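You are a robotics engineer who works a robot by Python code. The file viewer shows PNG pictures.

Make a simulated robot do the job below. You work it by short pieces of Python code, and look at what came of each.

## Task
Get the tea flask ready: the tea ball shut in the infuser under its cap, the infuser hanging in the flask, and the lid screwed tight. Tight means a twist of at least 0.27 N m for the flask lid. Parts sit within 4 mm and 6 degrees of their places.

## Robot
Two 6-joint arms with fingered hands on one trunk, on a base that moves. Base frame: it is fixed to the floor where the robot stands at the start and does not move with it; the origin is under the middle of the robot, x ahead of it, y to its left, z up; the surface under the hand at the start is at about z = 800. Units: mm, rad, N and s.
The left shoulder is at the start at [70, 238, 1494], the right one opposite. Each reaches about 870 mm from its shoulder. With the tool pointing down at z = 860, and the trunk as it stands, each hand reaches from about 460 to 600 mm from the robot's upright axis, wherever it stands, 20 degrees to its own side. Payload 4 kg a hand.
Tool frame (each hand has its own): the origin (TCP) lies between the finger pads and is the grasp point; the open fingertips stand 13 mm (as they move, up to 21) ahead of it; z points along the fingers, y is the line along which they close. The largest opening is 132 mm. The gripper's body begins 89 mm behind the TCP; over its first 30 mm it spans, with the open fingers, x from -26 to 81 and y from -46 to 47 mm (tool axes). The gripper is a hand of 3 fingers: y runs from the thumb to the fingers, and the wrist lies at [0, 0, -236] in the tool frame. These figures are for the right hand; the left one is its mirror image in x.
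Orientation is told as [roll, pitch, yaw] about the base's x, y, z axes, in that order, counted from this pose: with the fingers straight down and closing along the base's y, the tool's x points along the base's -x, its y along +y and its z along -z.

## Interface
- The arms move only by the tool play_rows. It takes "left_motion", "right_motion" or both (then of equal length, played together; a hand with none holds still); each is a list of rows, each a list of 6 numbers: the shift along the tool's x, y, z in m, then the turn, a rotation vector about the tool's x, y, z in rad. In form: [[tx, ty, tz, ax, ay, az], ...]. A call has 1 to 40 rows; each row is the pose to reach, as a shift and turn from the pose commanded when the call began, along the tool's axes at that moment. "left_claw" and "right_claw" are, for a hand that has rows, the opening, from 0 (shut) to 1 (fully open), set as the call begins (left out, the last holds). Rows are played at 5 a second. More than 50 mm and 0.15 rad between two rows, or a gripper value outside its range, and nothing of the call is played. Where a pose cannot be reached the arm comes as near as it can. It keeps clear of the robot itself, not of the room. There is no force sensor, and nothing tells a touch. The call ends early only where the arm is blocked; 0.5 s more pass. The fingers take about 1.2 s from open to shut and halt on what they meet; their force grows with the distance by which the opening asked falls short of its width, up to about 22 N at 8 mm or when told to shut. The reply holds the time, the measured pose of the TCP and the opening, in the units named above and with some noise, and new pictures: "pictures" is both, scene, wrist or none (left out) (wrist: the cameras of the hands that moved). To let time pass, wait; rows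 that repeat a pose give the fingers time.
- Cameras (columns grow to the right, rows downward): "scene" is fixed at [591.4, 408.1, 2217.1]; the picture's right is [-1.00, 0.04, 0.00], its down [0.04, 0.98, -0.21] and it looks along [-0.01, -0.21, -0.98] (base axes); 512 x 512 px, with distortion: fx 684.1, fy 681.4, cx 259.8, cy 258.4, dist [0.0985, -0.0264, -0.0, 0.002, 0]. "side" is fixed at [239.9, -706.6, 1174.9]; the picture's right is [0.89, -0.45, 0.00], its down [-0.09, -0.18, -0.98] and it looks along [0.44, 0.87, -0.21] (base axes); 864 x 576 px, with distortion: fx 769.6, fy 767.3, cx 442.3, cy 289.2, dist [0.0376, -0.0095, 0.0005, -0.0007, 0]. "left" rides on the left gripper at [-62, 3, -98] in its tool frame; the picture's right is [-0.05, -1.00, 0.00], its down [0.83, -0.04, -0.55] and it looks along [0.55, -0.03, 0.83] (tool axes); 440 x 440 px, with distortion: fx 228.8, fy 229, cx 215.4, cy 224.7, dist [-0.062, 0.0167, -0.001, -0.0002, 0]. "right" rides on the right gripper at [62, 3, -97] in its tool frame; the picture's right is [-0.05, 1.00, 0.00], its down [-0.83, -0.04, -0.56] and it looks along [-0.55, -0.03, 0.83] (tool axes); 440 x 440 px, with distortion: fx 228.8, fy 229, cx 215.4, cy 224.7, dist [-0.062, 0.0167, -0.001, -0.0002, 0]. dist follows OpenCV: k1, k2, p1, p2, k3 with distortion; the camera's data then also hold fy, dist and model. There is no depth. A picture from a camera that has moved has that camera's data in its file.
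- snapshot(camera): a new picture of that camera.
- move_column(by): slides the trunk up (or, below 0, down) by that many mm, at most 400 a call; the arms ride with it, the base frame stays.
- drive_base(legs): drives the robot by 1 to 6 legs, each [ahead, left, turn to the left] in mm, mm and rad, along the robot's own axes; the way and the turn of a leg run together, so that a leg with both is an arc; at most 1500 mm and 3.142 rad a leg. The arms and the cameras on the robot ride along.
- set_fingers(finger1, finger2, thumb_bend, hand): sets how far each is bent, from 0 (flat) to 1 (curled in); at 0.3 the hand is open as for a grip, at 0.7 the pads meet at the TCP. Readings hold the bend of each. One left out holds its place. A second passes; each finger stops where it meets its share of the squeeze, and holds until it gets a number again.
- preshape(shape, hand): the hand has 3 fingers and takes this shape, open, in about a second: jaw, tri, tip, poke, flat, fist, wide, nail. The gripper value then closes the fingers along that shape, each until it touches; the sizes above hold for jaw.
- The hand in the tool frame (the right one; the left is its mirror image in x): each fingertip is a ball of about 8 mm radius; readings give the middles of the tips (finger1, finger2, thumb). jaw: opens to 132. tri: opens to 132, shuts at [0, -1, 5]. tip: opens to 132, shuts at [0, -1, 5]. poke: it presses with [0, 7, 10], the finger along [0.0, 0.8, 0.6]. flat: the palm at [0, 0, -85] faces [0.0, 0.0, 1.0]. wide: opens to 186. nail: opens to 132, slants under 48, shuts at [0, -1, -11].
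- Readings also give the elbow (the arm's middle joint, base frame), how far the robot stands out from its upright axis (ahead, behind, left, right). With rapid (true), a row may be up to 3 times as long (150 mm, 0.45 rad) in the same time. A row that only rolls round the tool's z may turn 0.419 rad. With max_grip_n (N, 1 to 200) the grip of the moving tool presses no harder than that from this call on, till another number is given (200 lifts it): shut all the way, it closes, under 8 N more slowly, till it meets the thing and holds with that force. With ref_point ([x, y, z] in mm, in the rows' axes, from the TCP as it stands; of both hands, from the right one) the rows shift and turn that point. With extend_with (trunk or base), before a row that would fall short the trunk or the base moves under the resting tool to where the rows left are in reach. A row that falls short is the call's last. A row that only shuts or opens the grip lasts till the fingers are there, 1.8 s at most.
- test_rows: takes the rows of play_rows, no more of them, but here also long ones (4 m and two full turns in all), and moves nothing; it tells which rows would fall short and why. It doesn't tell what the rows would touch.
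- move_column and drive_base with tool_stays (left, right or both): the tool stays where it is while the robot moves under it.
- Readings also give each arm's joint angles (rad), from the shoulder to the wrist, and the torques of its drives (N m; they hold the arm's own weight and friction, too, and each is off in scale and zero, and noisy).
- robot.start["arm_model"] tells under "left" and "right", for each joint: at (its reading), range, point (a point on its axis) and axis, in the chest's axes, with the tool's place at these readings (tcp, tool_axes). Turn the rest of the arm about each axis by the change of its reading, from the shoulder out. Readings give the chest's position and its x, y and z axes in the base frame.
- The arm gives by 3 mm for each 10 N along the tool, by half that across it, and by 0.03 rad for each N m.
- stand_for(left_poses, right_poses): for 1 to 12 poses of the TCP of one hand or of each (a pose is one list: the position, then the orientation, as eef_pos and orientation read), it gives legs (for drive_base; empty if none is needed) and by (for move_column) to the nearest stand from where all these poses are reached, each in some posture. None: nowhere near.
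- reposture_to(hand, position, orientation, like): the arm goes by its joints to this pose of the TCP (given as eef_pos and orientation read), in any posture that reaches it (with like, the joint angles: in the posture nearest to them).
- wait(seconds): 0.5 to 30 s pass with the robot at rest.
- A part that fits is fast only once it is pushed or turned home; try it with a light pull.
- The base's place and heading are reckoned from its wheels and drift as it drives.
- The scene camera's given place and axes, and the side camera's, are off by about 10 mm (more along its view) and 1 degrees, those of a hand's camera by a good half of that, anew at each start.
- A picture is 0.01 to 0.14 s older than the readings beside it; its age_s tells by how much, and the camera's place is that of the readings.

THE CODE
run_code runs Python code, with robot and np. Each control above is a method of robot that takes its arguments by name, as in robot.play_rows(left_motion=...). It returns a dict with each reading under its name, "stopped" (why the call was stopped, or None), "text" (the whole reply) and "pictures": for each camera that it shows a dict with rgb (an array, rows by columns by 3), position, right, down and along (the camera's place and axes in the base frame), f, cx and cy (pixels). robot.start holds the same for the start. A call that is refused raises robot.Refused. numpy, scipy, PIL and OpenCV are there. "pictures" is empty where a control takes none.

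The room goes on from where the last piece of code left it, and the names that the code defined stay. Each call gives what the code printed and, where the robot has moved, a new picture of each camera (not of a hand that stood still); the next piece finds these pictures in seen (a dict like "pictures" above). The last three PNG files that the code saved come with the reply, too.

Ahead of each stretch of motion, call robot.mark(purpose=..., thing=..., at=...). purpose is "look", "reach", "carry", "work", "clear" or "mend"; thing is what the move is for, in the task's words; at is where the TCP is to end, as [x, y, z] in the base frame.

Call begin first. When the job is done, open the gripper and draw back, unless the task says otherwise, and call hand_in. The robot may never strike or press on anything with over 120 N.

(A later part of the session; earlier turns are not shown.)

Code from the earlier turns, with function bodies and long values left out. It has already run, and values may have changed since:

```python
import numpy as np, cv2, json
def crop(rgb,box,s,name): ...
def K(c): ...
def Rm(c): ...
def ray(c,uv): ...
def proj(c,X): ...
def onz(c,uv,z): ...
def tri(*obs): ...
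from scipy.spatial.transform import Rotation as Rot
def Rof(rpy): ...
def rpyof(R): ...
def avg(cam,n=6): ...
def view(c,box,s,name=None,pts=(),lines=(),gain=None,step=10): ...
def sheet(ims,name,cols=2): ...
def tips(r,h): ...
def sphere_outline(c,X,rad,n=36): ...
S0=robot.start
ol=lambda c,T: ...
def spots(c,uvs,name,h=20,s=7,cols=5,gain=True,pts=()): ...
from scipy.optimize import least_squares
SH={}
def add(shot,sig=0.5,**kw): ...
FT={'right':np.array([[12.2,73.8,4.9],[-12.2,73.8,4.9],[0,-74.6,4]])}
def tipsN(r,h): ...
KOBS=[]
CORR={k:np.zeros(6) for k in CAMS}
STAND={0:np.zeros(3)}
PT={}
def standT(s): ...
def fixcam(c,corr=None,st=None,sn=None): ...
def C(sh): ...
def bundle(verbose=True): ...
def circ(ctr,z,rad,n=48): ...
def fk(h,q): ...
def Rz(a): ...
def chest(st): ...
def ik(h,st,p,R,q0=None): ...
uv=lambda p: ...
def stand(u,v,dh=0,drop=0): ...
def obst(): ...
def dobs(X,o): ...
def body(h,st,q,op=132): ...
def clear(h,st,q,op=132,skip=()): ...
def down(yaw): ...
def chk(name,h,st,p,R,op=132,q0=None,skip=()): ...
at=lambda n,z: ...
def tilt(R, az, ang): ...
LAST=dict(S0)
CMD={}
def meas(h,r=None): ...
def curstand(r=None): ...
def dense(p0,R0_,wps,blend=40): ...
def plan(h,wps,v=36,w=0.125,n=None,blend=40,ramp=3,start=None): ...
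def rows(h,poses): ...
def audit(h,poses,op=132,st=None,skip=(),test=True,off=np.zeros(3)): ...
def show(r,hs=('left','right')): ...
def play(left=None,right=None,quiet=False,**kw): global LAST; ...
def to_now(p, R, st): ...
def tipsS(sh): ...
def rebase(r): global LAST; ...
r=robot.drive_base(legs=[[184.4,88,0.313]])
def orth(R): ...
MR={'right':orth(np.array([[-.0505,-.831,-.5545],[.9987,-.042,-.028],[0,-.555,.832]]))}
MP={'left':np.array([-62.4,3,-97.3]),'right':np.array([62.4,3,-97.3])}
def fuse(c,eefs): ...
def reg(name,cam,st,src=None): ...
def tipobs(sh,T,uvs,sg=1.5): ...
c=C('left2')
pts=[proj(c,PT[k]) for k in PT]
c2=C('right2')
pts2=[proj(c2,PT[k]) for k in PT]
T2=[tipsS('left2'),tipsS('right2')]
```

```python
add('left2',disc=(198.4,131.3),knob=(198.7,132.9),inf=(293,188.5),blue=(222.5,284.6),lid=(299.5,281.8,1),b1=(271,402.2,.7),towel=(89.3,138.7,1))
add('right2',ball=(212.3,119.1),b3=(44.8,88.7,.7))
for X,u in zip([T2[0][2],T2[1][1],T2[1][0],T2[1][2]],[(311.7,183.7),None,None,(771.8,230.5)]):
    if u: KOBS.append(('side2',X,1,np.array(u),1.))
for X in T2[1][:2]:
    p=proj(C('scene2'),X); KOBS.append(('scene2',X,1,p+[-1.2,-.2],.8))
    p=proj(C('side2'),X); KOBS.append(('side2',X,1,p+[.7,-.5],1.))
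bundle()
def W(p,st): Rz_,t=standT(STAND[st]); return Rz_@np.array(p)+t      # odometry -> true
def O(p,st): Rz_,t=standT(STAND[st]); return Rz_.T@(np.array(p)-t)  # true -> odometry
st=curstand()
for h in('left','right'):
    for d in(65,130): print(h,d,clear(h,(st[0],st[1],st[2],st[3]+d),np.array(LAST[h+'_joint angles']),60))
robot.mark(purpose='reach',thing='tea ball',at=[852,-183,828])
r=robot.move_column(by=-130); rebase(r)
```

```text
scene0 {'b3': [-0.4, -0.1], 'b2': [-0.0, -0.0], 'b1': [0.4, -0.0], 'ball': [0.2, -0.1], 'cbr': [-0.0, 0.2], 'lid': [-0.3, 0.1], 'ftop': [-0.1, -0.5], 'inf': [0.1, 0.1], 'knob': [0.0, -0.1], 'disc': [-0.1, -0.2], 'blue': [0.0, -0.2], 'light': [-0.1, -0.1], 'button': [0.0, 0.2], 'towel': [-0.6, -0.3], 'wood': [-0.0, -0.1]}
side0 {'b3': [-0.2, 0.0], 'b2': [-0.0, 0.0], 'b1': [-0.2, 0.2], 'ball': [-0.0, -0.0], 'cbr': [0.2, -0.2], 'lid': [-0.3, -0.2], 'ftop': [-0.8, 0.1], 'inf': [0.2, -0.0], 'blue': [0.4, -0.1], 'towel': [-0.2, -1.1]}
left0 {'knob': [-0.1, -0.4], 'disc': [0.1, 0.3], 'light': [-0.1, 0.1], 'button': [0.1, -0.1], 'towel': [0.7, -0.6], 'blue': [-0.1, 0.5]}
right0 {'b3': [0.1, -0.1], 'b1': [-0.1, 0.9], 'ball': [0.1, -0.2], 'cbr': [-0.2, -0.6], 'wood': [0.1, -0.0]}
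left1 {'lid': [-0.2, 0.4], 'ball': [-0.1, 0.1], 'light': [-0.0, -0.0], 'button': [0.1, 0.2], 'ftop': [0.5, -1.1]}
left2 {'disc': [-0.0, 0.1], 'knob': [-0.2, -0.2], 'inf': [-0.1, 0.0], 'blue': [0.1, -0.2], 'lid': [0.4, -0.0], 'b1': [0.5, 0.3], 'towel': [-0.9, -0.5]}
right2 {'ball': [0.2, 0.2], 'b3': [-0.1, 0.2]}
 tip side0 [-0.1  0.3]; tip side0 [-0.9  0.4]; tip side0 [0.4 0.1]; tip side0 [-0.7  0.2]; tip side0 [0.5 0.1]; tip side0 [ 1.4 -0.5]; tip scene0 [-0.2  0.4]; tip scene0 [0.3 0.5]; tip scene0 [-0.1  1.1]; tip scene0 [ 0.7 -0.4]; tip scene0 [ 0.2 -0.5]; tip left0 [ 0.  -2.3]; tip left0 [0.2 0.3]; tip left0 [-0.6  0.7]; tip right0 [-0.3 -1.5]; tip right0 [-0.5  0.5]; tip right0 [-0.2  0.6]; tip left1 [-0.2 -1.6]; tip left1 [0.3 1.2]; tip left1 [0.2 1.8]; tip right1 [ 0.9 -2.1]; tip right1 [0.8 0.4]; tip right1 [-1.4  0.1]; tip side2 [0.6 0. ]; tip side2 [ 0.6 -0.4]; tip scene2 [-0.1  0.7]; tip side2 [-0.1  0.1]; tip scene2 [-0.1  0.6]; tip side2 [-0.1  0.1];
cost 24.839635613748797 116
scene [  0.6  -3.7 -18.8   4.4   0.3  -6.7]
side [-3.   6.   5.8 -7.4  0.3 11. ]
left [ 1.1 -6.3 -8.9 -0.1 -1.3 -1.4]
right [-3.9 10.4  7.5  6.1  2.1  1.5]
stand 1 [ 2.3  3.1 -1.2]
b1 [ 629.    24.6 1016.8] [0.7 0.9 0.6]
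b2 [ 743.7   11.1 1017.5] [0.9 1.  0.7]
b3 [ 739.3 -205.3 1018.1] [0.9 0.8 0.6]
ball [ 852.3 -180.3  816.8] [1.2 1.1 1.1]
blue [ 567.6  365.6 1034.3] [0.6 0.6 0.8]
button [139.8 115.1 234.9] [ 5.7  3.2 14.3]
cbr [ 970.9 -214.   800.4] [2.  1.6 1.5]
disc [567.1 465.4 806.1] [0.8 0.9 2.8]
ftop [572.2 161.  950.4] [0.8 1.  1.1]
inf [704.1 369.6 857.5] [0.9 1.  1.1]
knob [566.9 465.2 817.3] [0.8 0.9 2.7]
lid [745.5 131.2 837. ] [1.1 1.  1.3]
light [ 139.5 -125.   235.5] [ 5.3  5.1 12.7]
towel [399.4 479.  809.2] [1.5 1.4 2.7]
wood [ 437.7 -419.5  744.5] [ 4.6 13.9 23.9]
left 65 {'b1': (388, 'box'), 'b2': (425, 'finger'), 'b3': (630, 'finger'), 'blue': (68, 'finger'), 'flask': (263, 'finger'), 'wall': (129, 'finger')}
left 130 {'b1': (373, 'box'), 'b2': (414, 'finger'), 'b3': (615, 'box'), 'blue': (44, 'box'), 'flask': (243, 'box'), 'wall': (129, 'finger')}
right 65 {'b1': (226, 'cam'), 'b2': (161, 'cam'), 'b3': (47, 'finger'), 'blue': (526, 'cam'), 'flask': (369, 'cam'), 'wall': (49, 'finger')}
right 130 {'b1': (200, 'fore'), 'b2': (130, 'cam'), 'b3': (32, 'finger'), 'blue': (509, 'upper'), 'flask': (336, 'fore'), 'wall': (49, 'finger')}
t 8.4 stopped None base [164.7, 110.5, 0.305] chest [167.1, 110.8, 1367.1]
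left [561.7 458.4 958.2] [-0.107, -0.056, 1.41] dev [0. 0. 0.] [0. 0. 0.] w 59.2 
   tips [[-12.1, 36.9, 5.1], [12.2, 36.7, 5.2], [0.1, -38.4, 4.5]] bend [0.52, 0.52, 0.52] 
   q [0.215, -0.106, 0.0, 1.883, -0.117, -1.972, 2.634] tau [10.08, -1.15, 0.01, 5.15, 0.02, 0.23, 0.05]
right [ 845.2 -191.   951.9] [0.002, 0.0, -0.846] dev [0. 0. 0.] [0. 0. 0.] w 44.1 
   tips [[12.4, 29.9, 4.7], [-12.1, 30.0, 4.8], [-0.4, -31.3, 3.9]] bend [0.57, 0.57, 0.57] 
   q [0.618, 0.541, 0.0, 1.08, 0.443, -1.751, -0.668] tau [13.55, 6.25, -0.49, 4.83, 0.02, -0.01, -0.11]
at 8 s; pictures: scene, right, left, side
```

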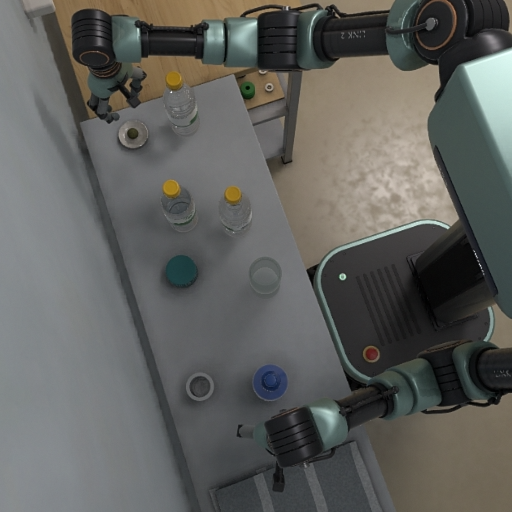

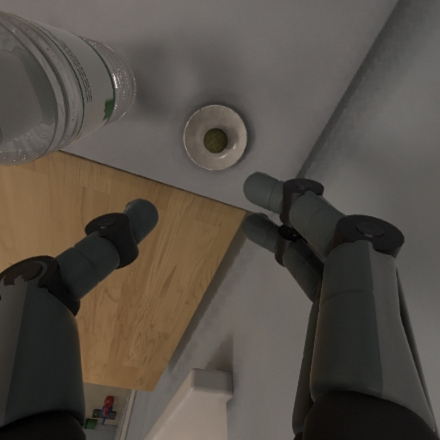

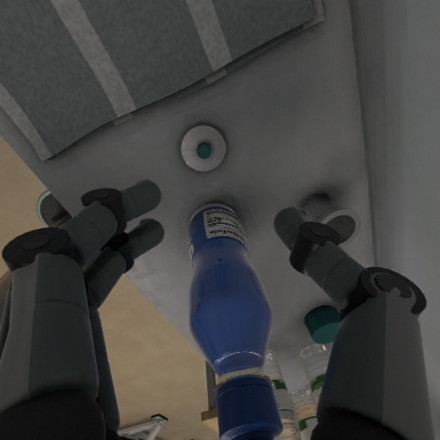

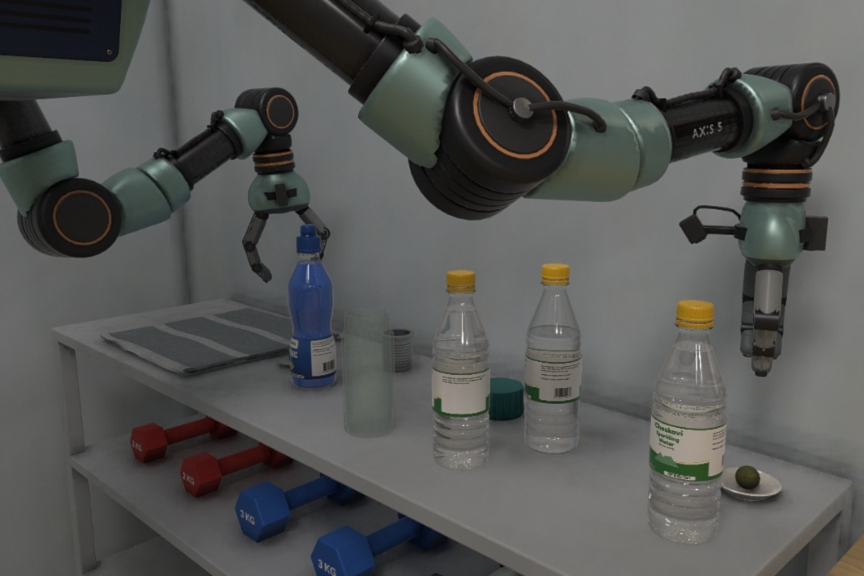

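```python
from scipy.ndimage import map_coordinates, gaussian_filter
for k in('left','right','scene','side'): reg(k+'3',k,1)
def edges(c,curve,k=2.5,sign=0,chan=None,keep=None,closed=True,thr=2.):
    """snap a projected curve to the strongest edge along its normals (sign +1: brighter outside)"""
    img=c['rgb'].astype(float); img=img.mean(2) if chan is None else img@np.array(chan,float); img=gaussian_filter(img,.6)
    ctr=curve.mean(0); t=np.roll(curve,-1,0)-np.roll(curve,1,0); nn=np.c_[t[:,1],-t[:,0]]; nn/=np.linalg.norm(nn,axis=1)[:,None]
    nn*=np.sign(((curve-ctr)*nn).sum(1))[:,None]; s=np.arange(-k-.5,k+.51,.1); out=[]
    for i,(p,n) in enumerate(zip(curve,nn)):
        if keep is not None and not keep(p): continue
        q=p+s[:,None]*n
        if q.min()<1 or q[:,0].max()>img.shape[1]-2 or q[:,1].max()>img.shape[0]-2: continue
        v=map_coordinates(img,[q[:,1],q[:,0]],order=3); g=(v[10:]-v[:-10]); g=np.abs(g) if sign==0 else g*sign; j=g.argmax()
        if 0<j<len(g)-1 and g[j]>thr: out.append(p+s[j+5]*n)
    return np.array(out)
def rays(c,uvs):
    p=cv2.undistortPoints(np.array(uvs,float)[:,None,:],K(c),np.array(c['dist'],float))[:,0]; d=np.c_[p,np.ones(len(p))]@Rm(c).T; return d/np.linalg.norm(d,axis=1)[:,None]
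def fitcirc(c,E,z):
    d=rays(c,E); X=c['position']+d*((z-c['position'][2])/d[:,2])[:,None]
    s=least_squares(lambda x:np.hypot(X[:,0]-x[0],X[:,1]-x[1])-x[2],[*X[:,:2].mean(0),X[:,:2].std(0).mean()*1.4],loss='soft_l1',f_scale=.3); return s.x,np.std(s.fun)
def snapcirc(c,ctr,z,rad,k=3,n=64,**kw):
    x=np.array([ctr[0],ctr[1],rad])
    for kk in(k,min(k,1.5)):
        E=edges(c,proj(c,circ(x,z,x[2],n)),kk,**kw); x,sd_=fitcirc(c,E,z)
    return x,sd_,E
def fitball(c,uv0,rpx):
    t=np.linspace(0,2*np.pi,48,endpoint=False); E=edges(c,np.array(uv0)+rpx*np.c_[np.cos(t),np.sin(t)],3,1,chan=[0,0,1]); d=rays(c,E)
    def f(x): return np.arccos(np.clip(d@rays(c,[x[:2]])[0],-1,1))*c['f']-x[2]
    s=least_squares(f,[*uv0,rpx],loss='soft_l1',f_scale=.3); return s.x[:2],s.x[2]/c['f'],E
c=C('right3'); u,a,E=fitball(c,(215,140),12); print(u,proj(c,PT['ball']),'r',np.sin(a)*np.linalg.norm(PT['ball']-c['position']))
add('right3',ball=(*u,.3)); ims=[view(c,(175,98,255,178),7,gain=True,lines=[E])]
c2=C('right2'); u2,a2,E2=fitball(c2,(212.3,119.1),8); print(u2,'r',np.sin(a2)*np.linalg.norm(PT['ball']-c2['position']))
c=C('left3'); ims.append(view(c,(170,112,240,182),8,gain=True,pts=[proj(c,PT['knob']),proj(c,PT['disc'])]))
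ims.append(view(c,(290,180,370,260),7,gain=True,pts=[proj(c,PT['inf'])]))
s=C('side3'); ims.append(view(s,(710,445,790,525),7,gain=True,lines=[proj(s,circ(PT['ball'],812,33)),proj(s,circ(PT['ball'],800,18))]))
sheet(ims,'a.png')
for sh in('left0','left2','left3','scene0'):
    x,sd_,E=snapcirc(C(sh),PT['disc'],808,25.5,sign=-1); print(sh,'disc',x.round(1),round(sd_,2),len(E))
```

```text
[215.1516996  140.43160546] [215.09025909 140.90186454] r 11.838940370277227
[212.39180548 119.35748457] r 11.884810884846871
left0 disc [566.4 464.7  23.9] 0.21 64
left2 disc [567.1 465.   23.7] 0.15 64
left3 disc [566.7 465.6  23.8] 0.14 64
scene0 disc [566.5 465.5  23.8] 0.22 64
at 8 s; pictures: a.png
```

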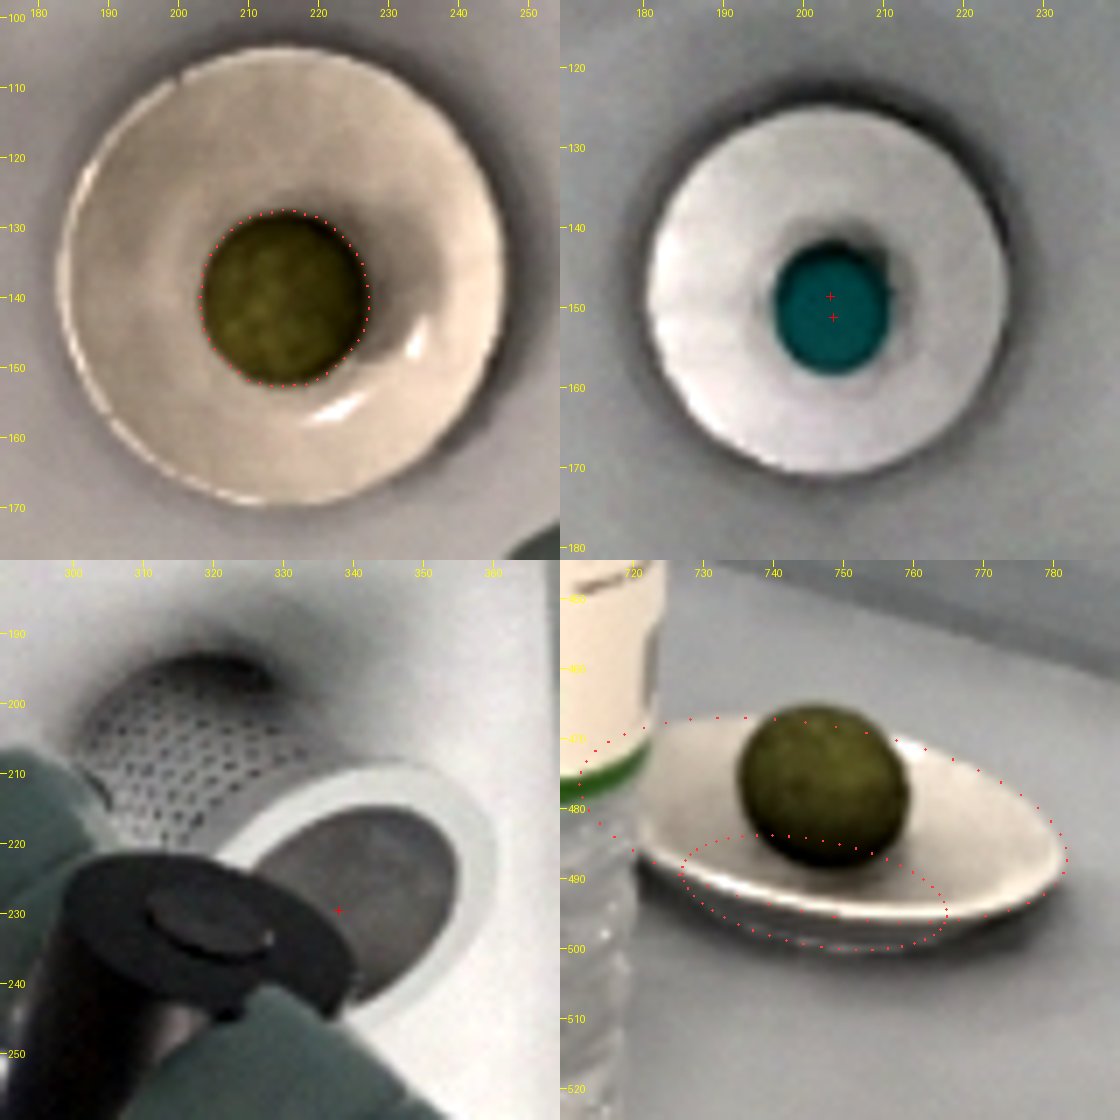

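```python
CUR=1
def tcpT(sh):
    c=C(sh); h=c['name']; Rc=Rm(c)@Rot.from_rotvec(CORR[h][:3]/1000).as_matrix().T; pc=c['position']-Rc@CORR[h][3:]
    R=Rc@MR[h].T; return pc-R@MP[h],R
def sync(sh): h=SH[sh][0]['name']; old=CMD[h]; CMD[h]=tcpT(sh); print('sync',h,CMD[h][0].round(1),rpyof(CMD[h][1]).round(3),'moved',(CMD[h][0]-old[0]).round(1))
def curstand(r=None):
    r=LAST if r is None else r; a=r['robot x, y, heading'][2]; cp=W(r['chest position'],CUR); b=cp-Rz(a)@[3,1.,0]; return (b[0],b[1],a+STAND[CUR][2]/1000,1493-cp[2])
def show(r,hs=('left','right')):
    print('t',r['t'],'stopped',r['stopped'],'base',r['robot x, y, heading'],'chest',r['chest position'])
    for h in hs:
        p,R=meas(h,r); p=W(p,CUR); R=standT(STAND[CUR])[0]@R
        print(h,p.round(1),r[h+'_orientation'],'dev',(p-CMD[h][0]).round(1),Rot.from_matrix(R@CMD[h][1].T).as_rotvec().round(3),'w',r[h+'_grip_width'],'\n   tips',r[h+'_fingertips'],'bend',r[h+'_bend'],'\n   q',r[h+'_joint angles'],'tau',r[h+'_joint torques'])
add('left3',disc=(*proj(C('left3'),[566.7,465.6,808]),.3),knob=(203.5,151.5,.5))
bundle(False); sync('right3'); sync('left3'); print(PT['ball'],PT['disc'],PT['knob'])
Rg=down(rpyof(CMD['right'][1])[2]); pg=PT['ball']+[0,0,6.3]-Rg@[0,1.2,0]
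m=plan('right',[(pg+[0,0,55],Rg),(pg,Rg)],v=24,ramp=4); audit('right',m,30)
robot.mark(purpose='reach',thing='tea ball',at=pg.tolist())
r=play(right=m,right_claw=0.23)
```

```text
sync right [ 847.5 -188.7  952.2] [ 0.002  0.001 -0.847] moved [2.3 2.3 0.3]
sync left [565.3 461.  957.5] [-0.108 -0.057  1.409] moved [ 3.6  2.6 -0.7]
[ 852.19515667 -180.16099792  816.75973725] [566.9899555  465.36525437 806.39074859] [566.80396067 465.15870466 817.60248135]
right 10 rows; ik err 0.0 qmin [ 0.62  0.41  0.47  0.31 -1.73 -0.8 ] qmax [ 0.76  0.53  1.05  0.43 -1.29 -0.68] {'b3': (29, 'finger', 3), 'wall': (45, 'finger', 5)}
   every row is in reach
t 10.7 stopped None base [164.7, 110.5, 0.305] chest [165.0, 109.3, 1363.9]
right [ 851.2 -180.1  825.4] [0.0, -0.001, -0.844] dev [-0.1  0.9  2.3] [-0.001 -0.001  0.001] w 30.2 
   tips [[12.5, 23.1, 5.1], [-12.3, 23.1, 7.1], [-0.1, -24.2, 3.9]] bend [0.61, 0.61, 0.6] 
   q [0.731, 0.422, 0.0, 0.536, 0.319, -1.325, -0.792] tau [13.31, 3.23, -0.55, 3.66, 0.31, 0.04, -0.12]
at 11 s; pictures: scene, right, side
```

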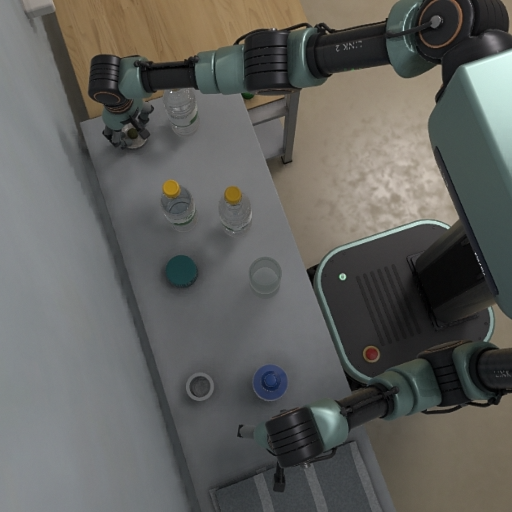

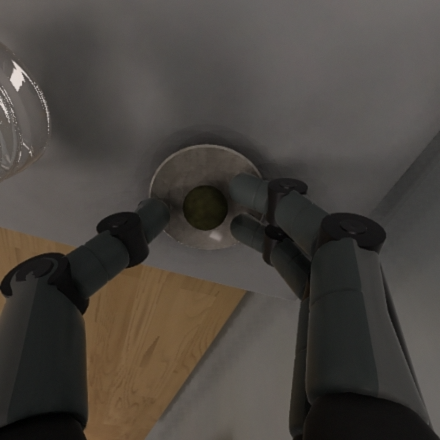

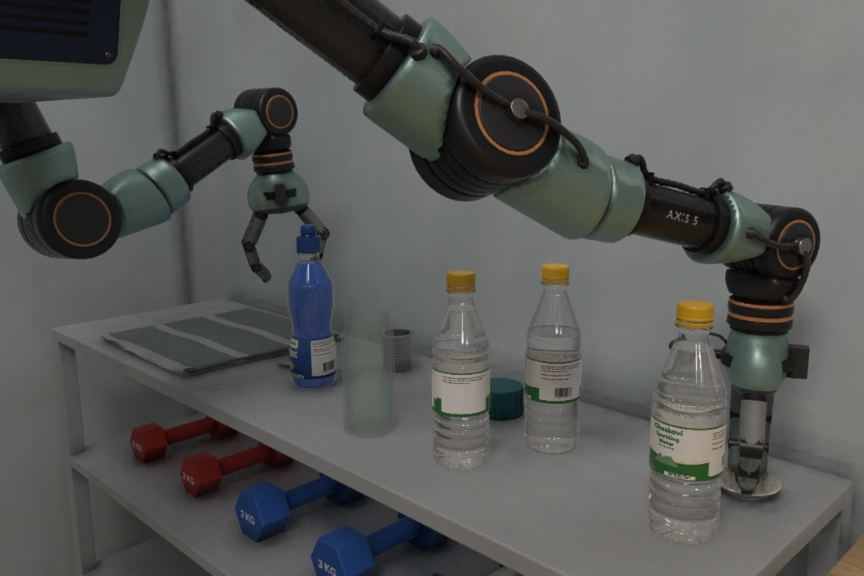

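```python
for k in('right','scene','side'): reg(k+'4',k,1)
c=C('right4'); u,a,E=fitball(c,(205,208),22); p,R=tcpT('right4'); o,d=ray(c,u); B=o+d*11.85/np.sin(a); print('ball',B,'in tool',R.T@(B-p),'prior in tool',R.T@(PT['ball']-p),p)
T=p+np.array([[12.2,23,5],[-12.2,23,5],[0,-24.2,4]])@R.T
sheet([view(c,(130,135,290,265),6,gain=True,lines=[E]+ol(c,T)+[proj(c,circ(PT['ball'],812,33))]),view(C('side4'),(705,420,795,510),8,gain=True,lines=ol(C('side4'),T)+[proj(C('side4'),circ(PT['ball'],812,33))])],'a.png')
```

```text
ball [ 852.87953039 -178.94851051  817.34878995] in tool [-0.11574479  1.76327105  8.17299284] prior in tool [-0.56896476  0.44721849  8.7629704 ] [ 851.48207365 -180.02447087  825.52251355]
at 11 s; pictures: a.png
```

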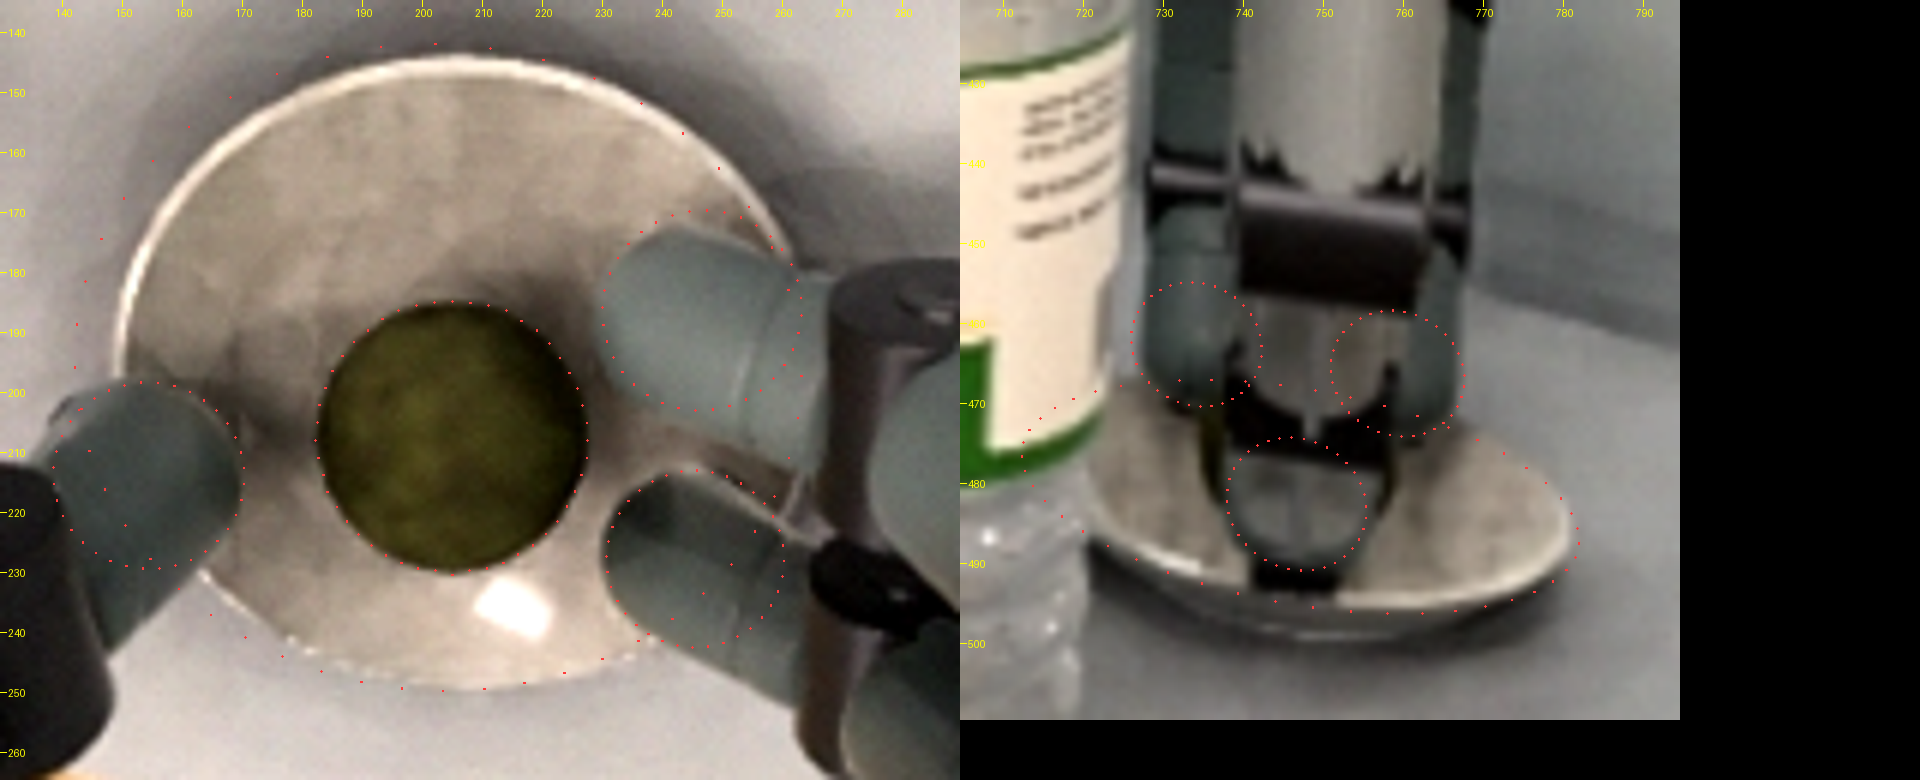

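```python
robot.mark(purpose='reach',thing='tea ball',at=(pg-[0,0,3.5]).tolist())
p,R=CMD['right']; p2=p+R@[0,0.3,3.5]
r=play(right=[(p+(p2-p)*.4,R),(p2,R)],right_claw=0.185)
r=play(right=[(p2,R)],right_claw=0.0,max_grip_n=8)
```

```text
t 11.5 stopped None base [164.7, 110.5, 0.305] chest [165.0, 109.5, 1363.8]
right [ 852.2 -179.9  821.9] [-0.005, -0.001, -0.843] dev [0.7 0.9 2.3] [-0.004  0.003  0.002] w 26.8 
   tips [[13.2, 16.8, 3.5], [-12.3, 17.2, 3.5], [0.0, -21.1, 3.1]] bend [0.65, 0.64, 0.61] 
   q [0.757, 0.417, 0.0, 0.483, 0.309, -1.299, -0.801] tau [12.59, 2.35, -0.5, 3.41, 0.53, 0.58, -0.09]
t 11.8 stopped None base [164.7, 110.5, 0.305] chest [164.6, 109.4, 1363.8]
right [ 852.2 -179.9  821.9] [-0.003, -0.001, -0.843] dev [0.7 0.9 2.3] [-0.003  0.002  0.002] w 26.8 
   tips [[13.2, 16.8, 3.5], [-12.3, 17.2, 3.5], [0.0, -21.1, 3.1]] bend [0.65, 0.64, 0.61] 
   q [0.757, 0.417, 0.0, 0.483, 0.309, -1.299, -0.801] tau [12.41, 2.48, -0.41, 3.63, 0.52, 0.38, -0.07]
at 12 s; pictures: scene, right, side
```

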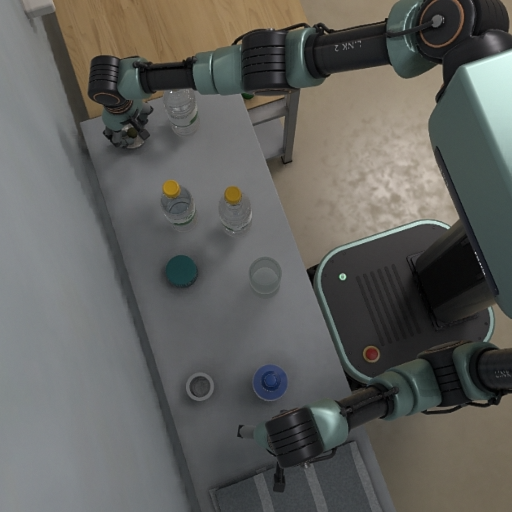

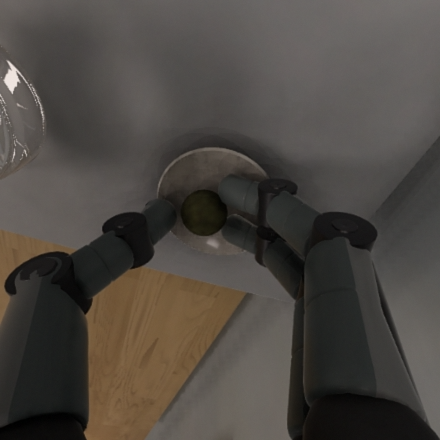

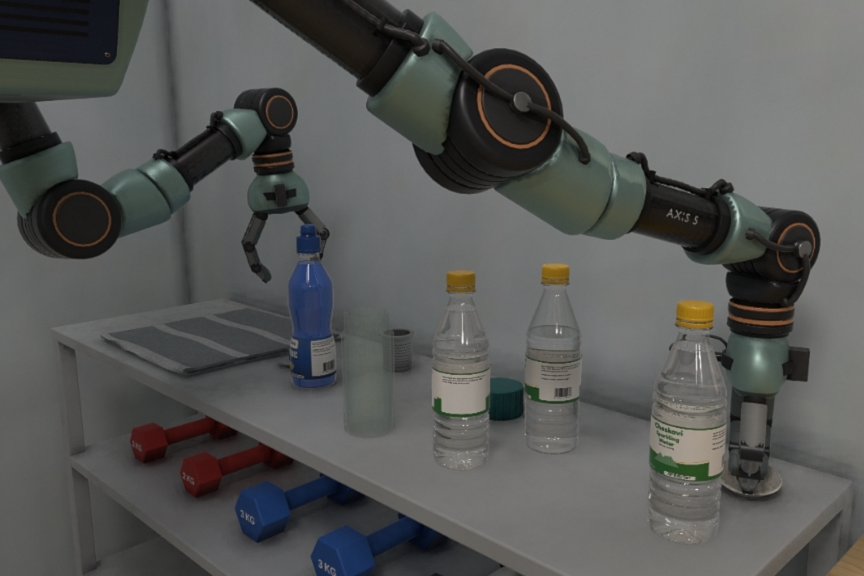

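```python
for k in('right','scene','side'): reg(k+'5',k,1)
c=C('right5'); u,a,E=fitball(c,(204,212),22); p,R=tcpT('right5'); o,d=ray(c,u); B=o+d*11.85/np.sin(a); print('ball',B,'in tool',R.T@(B-p),p)
T=p+np.array(LAST['right_fingertips'])@R.T
sheet([view(c,(130,135,290,265),6,gain=True),view(C('side5'),(705,420,795,510),8,gain=True,lines=[proj(C('side4'),circ(PT['ball'],812,33))])],'a.png')
print(LAST['text'])
```

```text
ball [ 853.56473998 -179.6568529   819.19375929] in tool [-0.47354789  1.2086973   3.69848488] [ 852.35005365 -180.09540528  822.89459651]
t: 11.8
left_eef_pos: [562.1, 458.9, 958.2]
left_orientation: [-0.107, -0.056, 1.41]
left_grip_width: 59.2
left_shape: jaw
left_bend: [0.52, 0.52, 0.52]
left_fingertips: [[-12.1, 36.9, 5.1], [12.2, 36.7, 5.2], [0.1, -38.4, 4.5]]
left_joint angles: [0.218, -0.106, 0.0, 1.881, -0.117, -1.977, 2.634]
left_joint torques: [10.47, -1.56, -0.02, 5.42, -0.02, 0.14, 0.04]
left_elbow: [261.9, 356.5, 1059.2]
right_eef_pos: [850.2, -182.6, 821.9]
right_orientation: [-0.003, -0.001, -0.843]
right_grip_width: 26.8
right_shape: jaw
right_bend: [0.65, 0.64, 0.61]
right_fingertips: [[13.2, 16.8, 3.5], [-12.3, 17.2, 3.5], [0.0, -21.1, 3.1]]
right_joint angles: [0.757, 0.417, 0.0, 0.483, 0.309, -1.299, -0.801]
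right_joint torques: [12.41, 2.48, -0.41, 3.63, 0.52, 0.38, -0.07]
right_elbow: [554.2, -151.7, 1171.0]
right joints allow a turn about the tool's z of: [3.665, -2.094]
trunk travel left (down, up): [-810.0, 130.0]
robot x, y, heading: [164.7, 110.5, 0.305]
stands out: [628.0, 266.0, 298.0, 535.0]
chest position: [164.6, 109.4, 1363.8]
chest axes: [[0.9532, 0.3023, -0.0013], [-0.3023, 0.9532, 0.0001], [0.0013, 0.0003, 1.0]]
at 12 s; pictures: a.png
```

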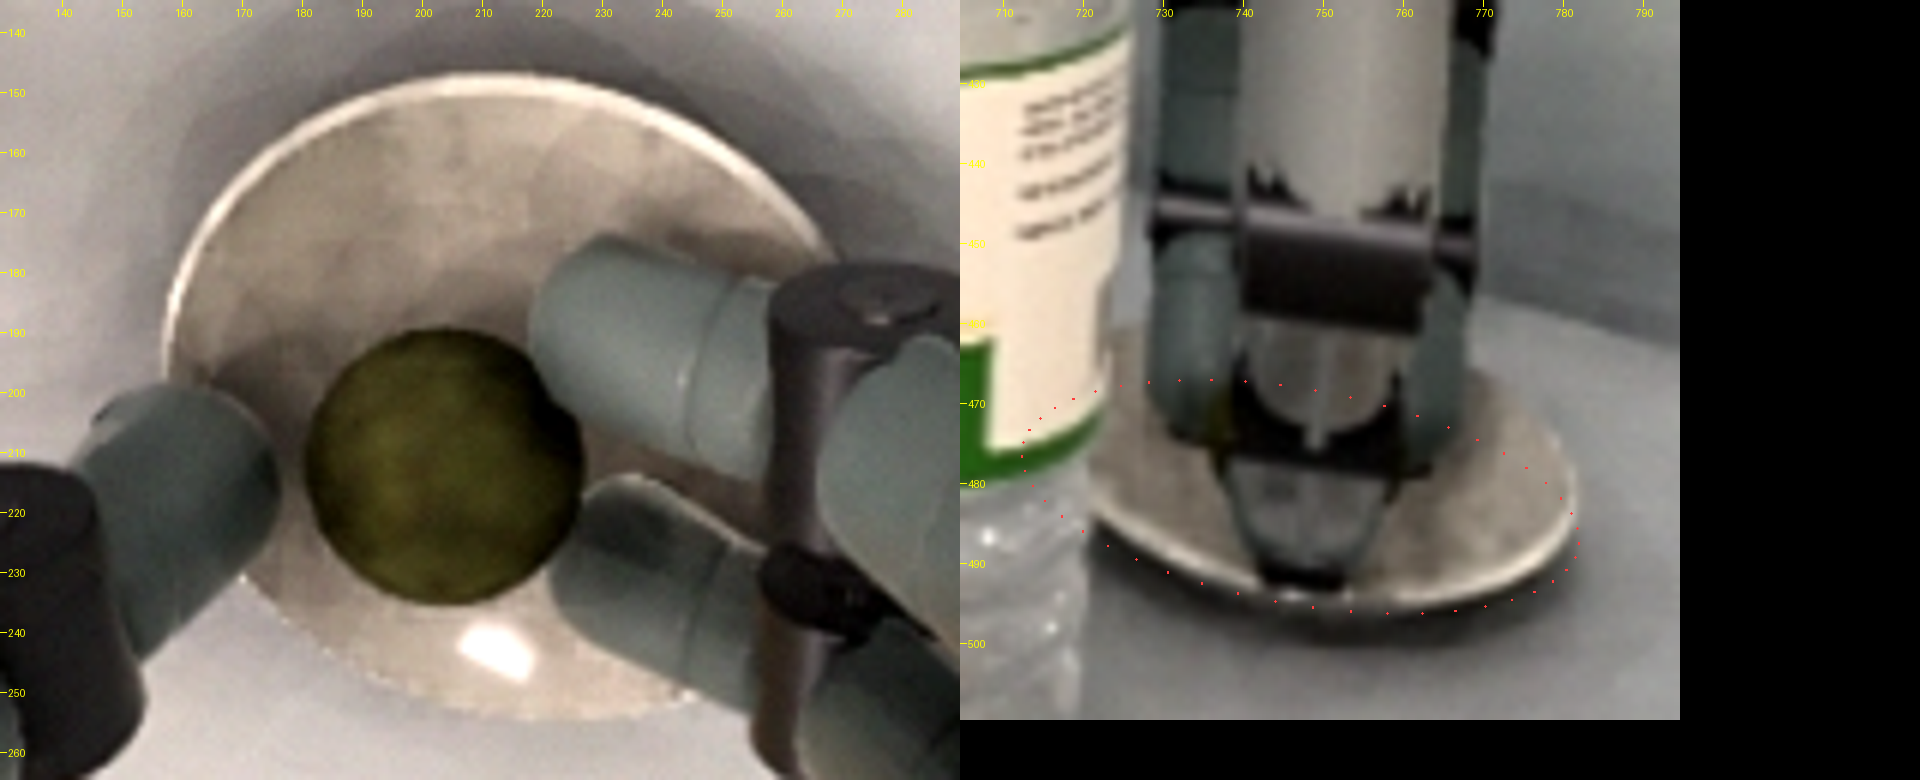

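```python
p,R=CMD['right']
robot.mark(purpose='mend',thing='tea ball',at=(p+[0,0,3]).tolist())
r=play(right=[(p+[0,0,z],R) for z in(1,2,3)],right_claw=0.0,max_grip_n=10)
def ballin(sh,uv0=(204,212),rp=22):
    c=C(sh); u,a,E=fitball(c,uv0,rp); p,R=tcpT(sh); o,d=ray(c,u); B=o+d*11.85/np.sin(a); print('ball',B.round(1),'in tool',(R.T@(B-p)).round(1)); return B,R.T@(B-p)
for k in('right','scene','side'): reg(k+'6',k,1)
ballin('right6')
sheet([view(C('right6'),(130,135,290,265),6,gain=True),view(C('side6'),(705,420,795,510),8,gain=True,lines=[proj(C('side4'),circ(PT['ball'],812,33))])],'a.png')
```

```text
t 12.6 stopped None base [164.7, 110.5, 0.305] chest [165.6, 111.9, 1363.0]
right [ 852.4 -179.4  822. ] [-0.003, 0.0, -0.843] dev [ 0.9  1.4 -0.6] [-0.002  0.002  0.002] w 25.8 
   tips [[13.2, 16.8, 3.5], [-12.3, 17.2, 3.5], [-0.1, -20.0, 1.9]] bend [0.65, 0.64, 0.62] 
   q [0.747, 0.419, 0.0, 0.506, 0.314, -1.309, -0.798] tau [13.98, 4.95, -0.43, 4.7, 0.3, -0.04, -0.07]
ball [ 853.6 -179.4  819.2] in tool [-0.5  1.2  3.7]
at 13 s; pictures: scene, side, a.png
```

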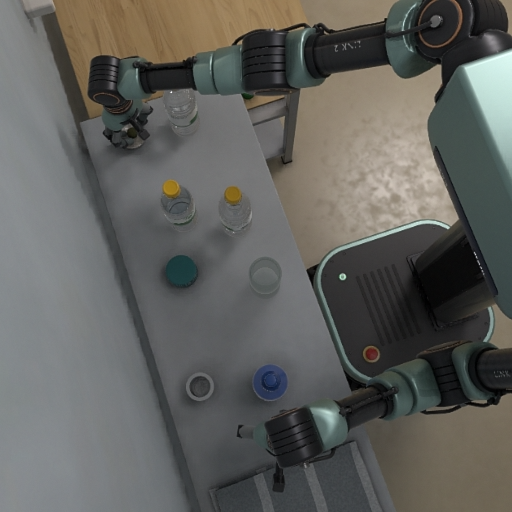

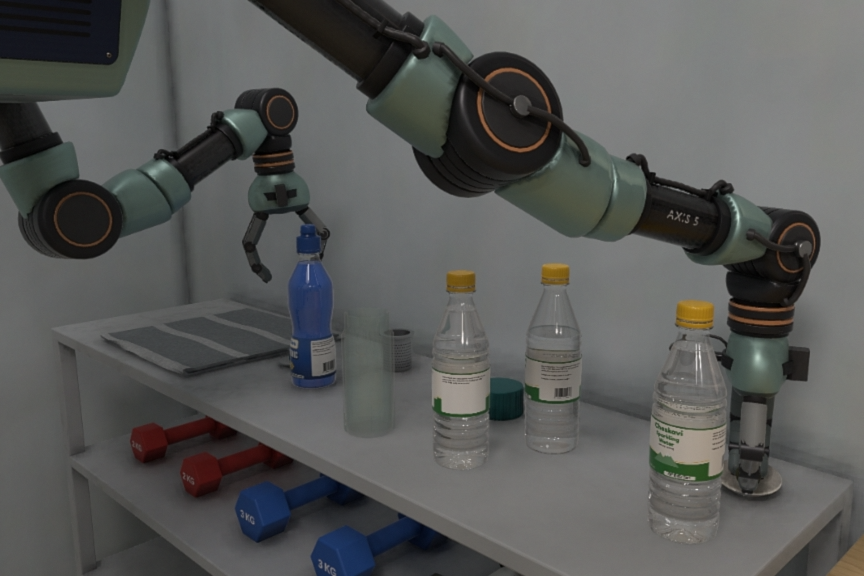

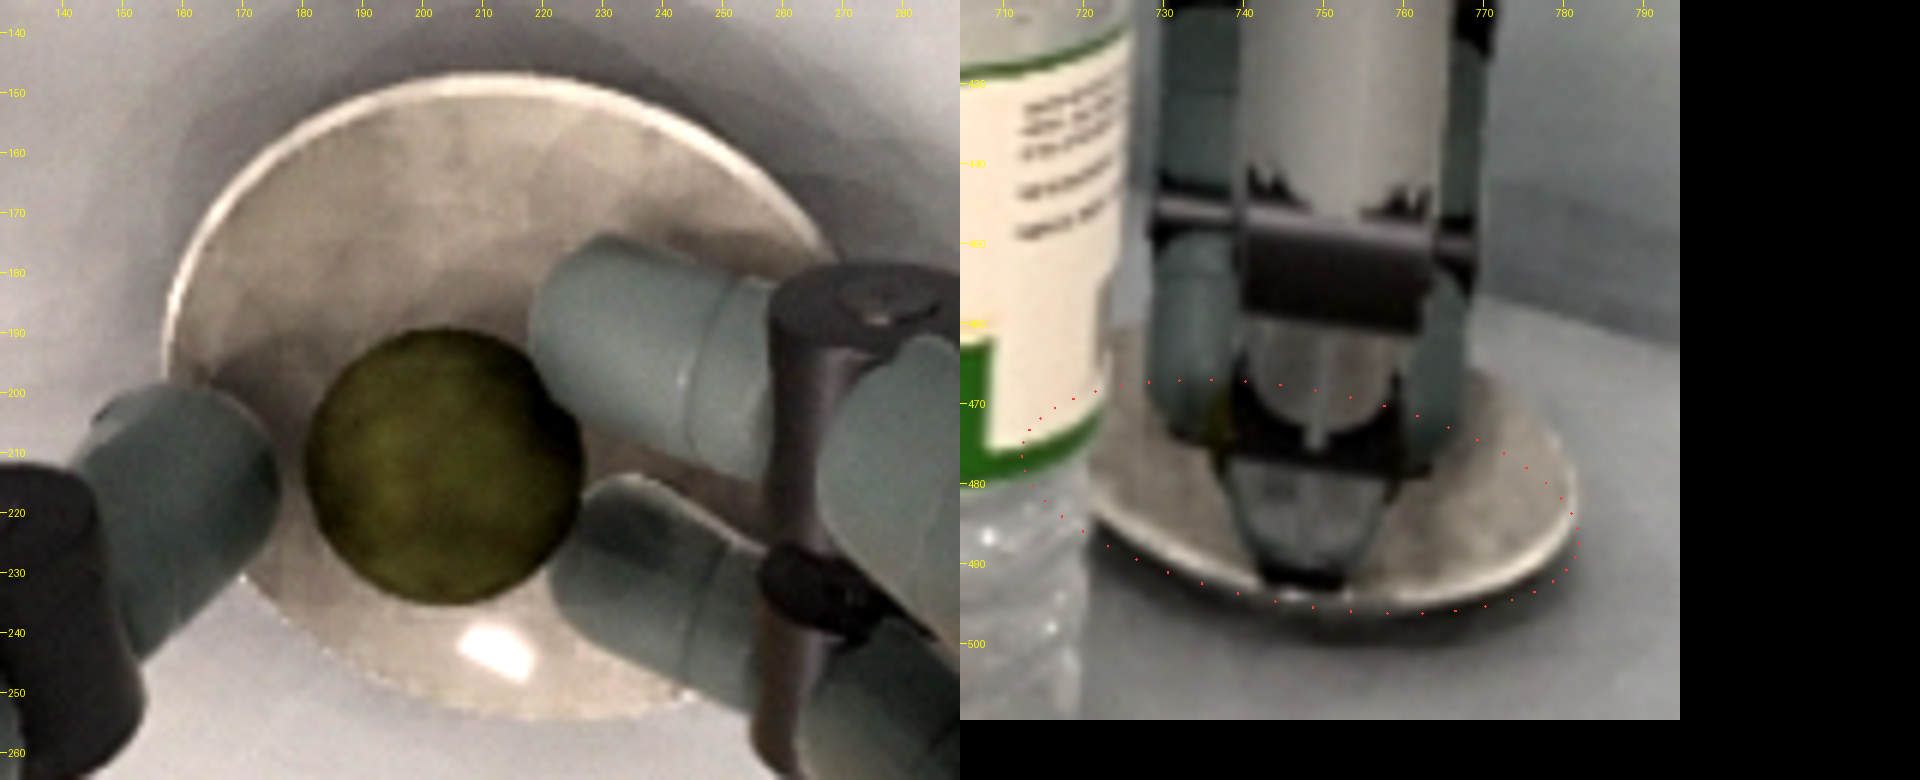

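```python
def shoot(n,cams):
    for k in cams: reg(k+str(n),k,CUR,robot.snapshot(camera=k)['pictures'])
shoot(6,('right','scene','side'))
ballin('right6')
sheet([view(C('right6'),(130,135,290,265),6,gain=True),view(C('side6'),(705,420,795,510),8,gain=True,lines=[proj(C('side4'),circ(PT['ball'],812,33))])],'a.png')
```

```text
ball [ 853.1 -179.2  819.5] in tool [-0.5  0.9  3.7]
at 13 s; pictures: a.png
```

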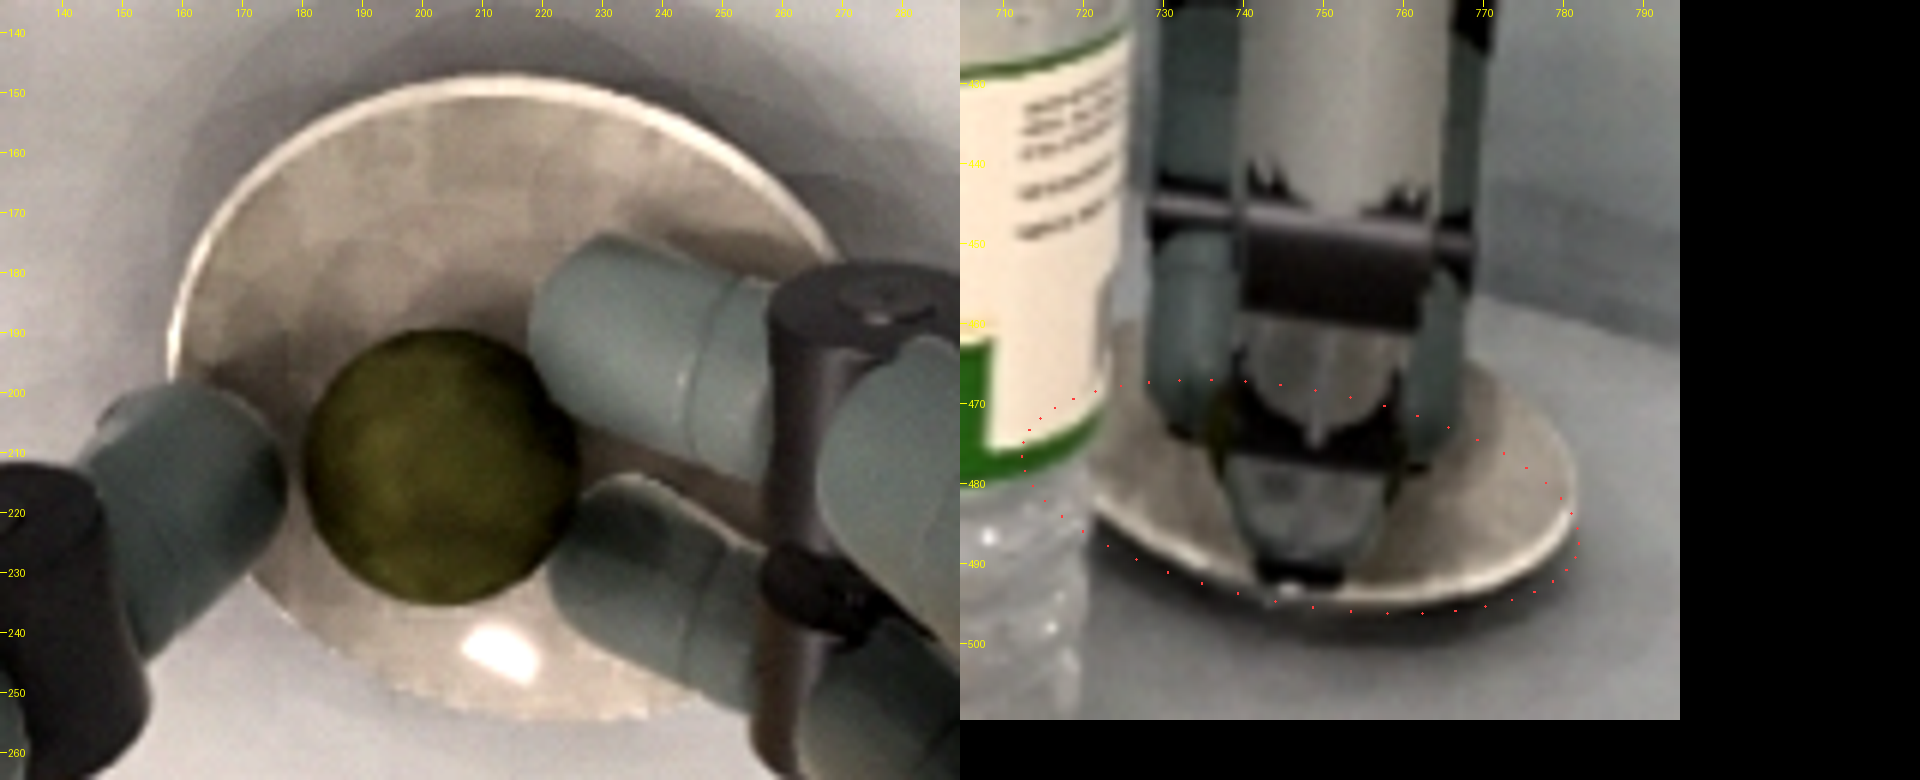

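```python
p,R=CMD['right']
robot.mark(purpose='mend',thing='tea ball',at=(p+[0,0,2]).tolist())
r=play(right=[(p+[0,0,z],R) for z in(.7,1.4,2)],right_claw=0.0,max_grip_n=12)
shoot(7,('right','side'))
ballin('right7')
sheet([view(C('right7'),(130,135,290,265),6,gain=True),view(C('side7'),(705,420,795,510),8,gain=True,lines=[proj(C('side4'),circ(PT['ball'],812,33))])],'a.png')
```

```text
t 13.7 stopped None base [164.7, 110.5, 0.305] chest [166.0, 111.7, 1363.0]
right [ 848.7 -179.1  824.6] [0.002, 0.001, -0.844] dev [-2.8  1.7  0. ] [ 0.002 -0.001  0.001] w 19.8 
   tips [[11.8, 14.6, 5.3], [-12.3, 15.2, 4.7], [0.3, -17.7, 2.6]] bend [0.66, 0.66, 0.64] 
   q [0.723, 0.422, 0.0, 0.55, 0.325, -1.328, -0.789] tau [14.96, 5.02, -0.47, 4.51, 0.16, -0.02, -0.11]
ball [ 850.8 -179.   818.4] in tool [-0.5  0.6  6.1]
at 14 s; pictures: scene, right, side, a.png
```

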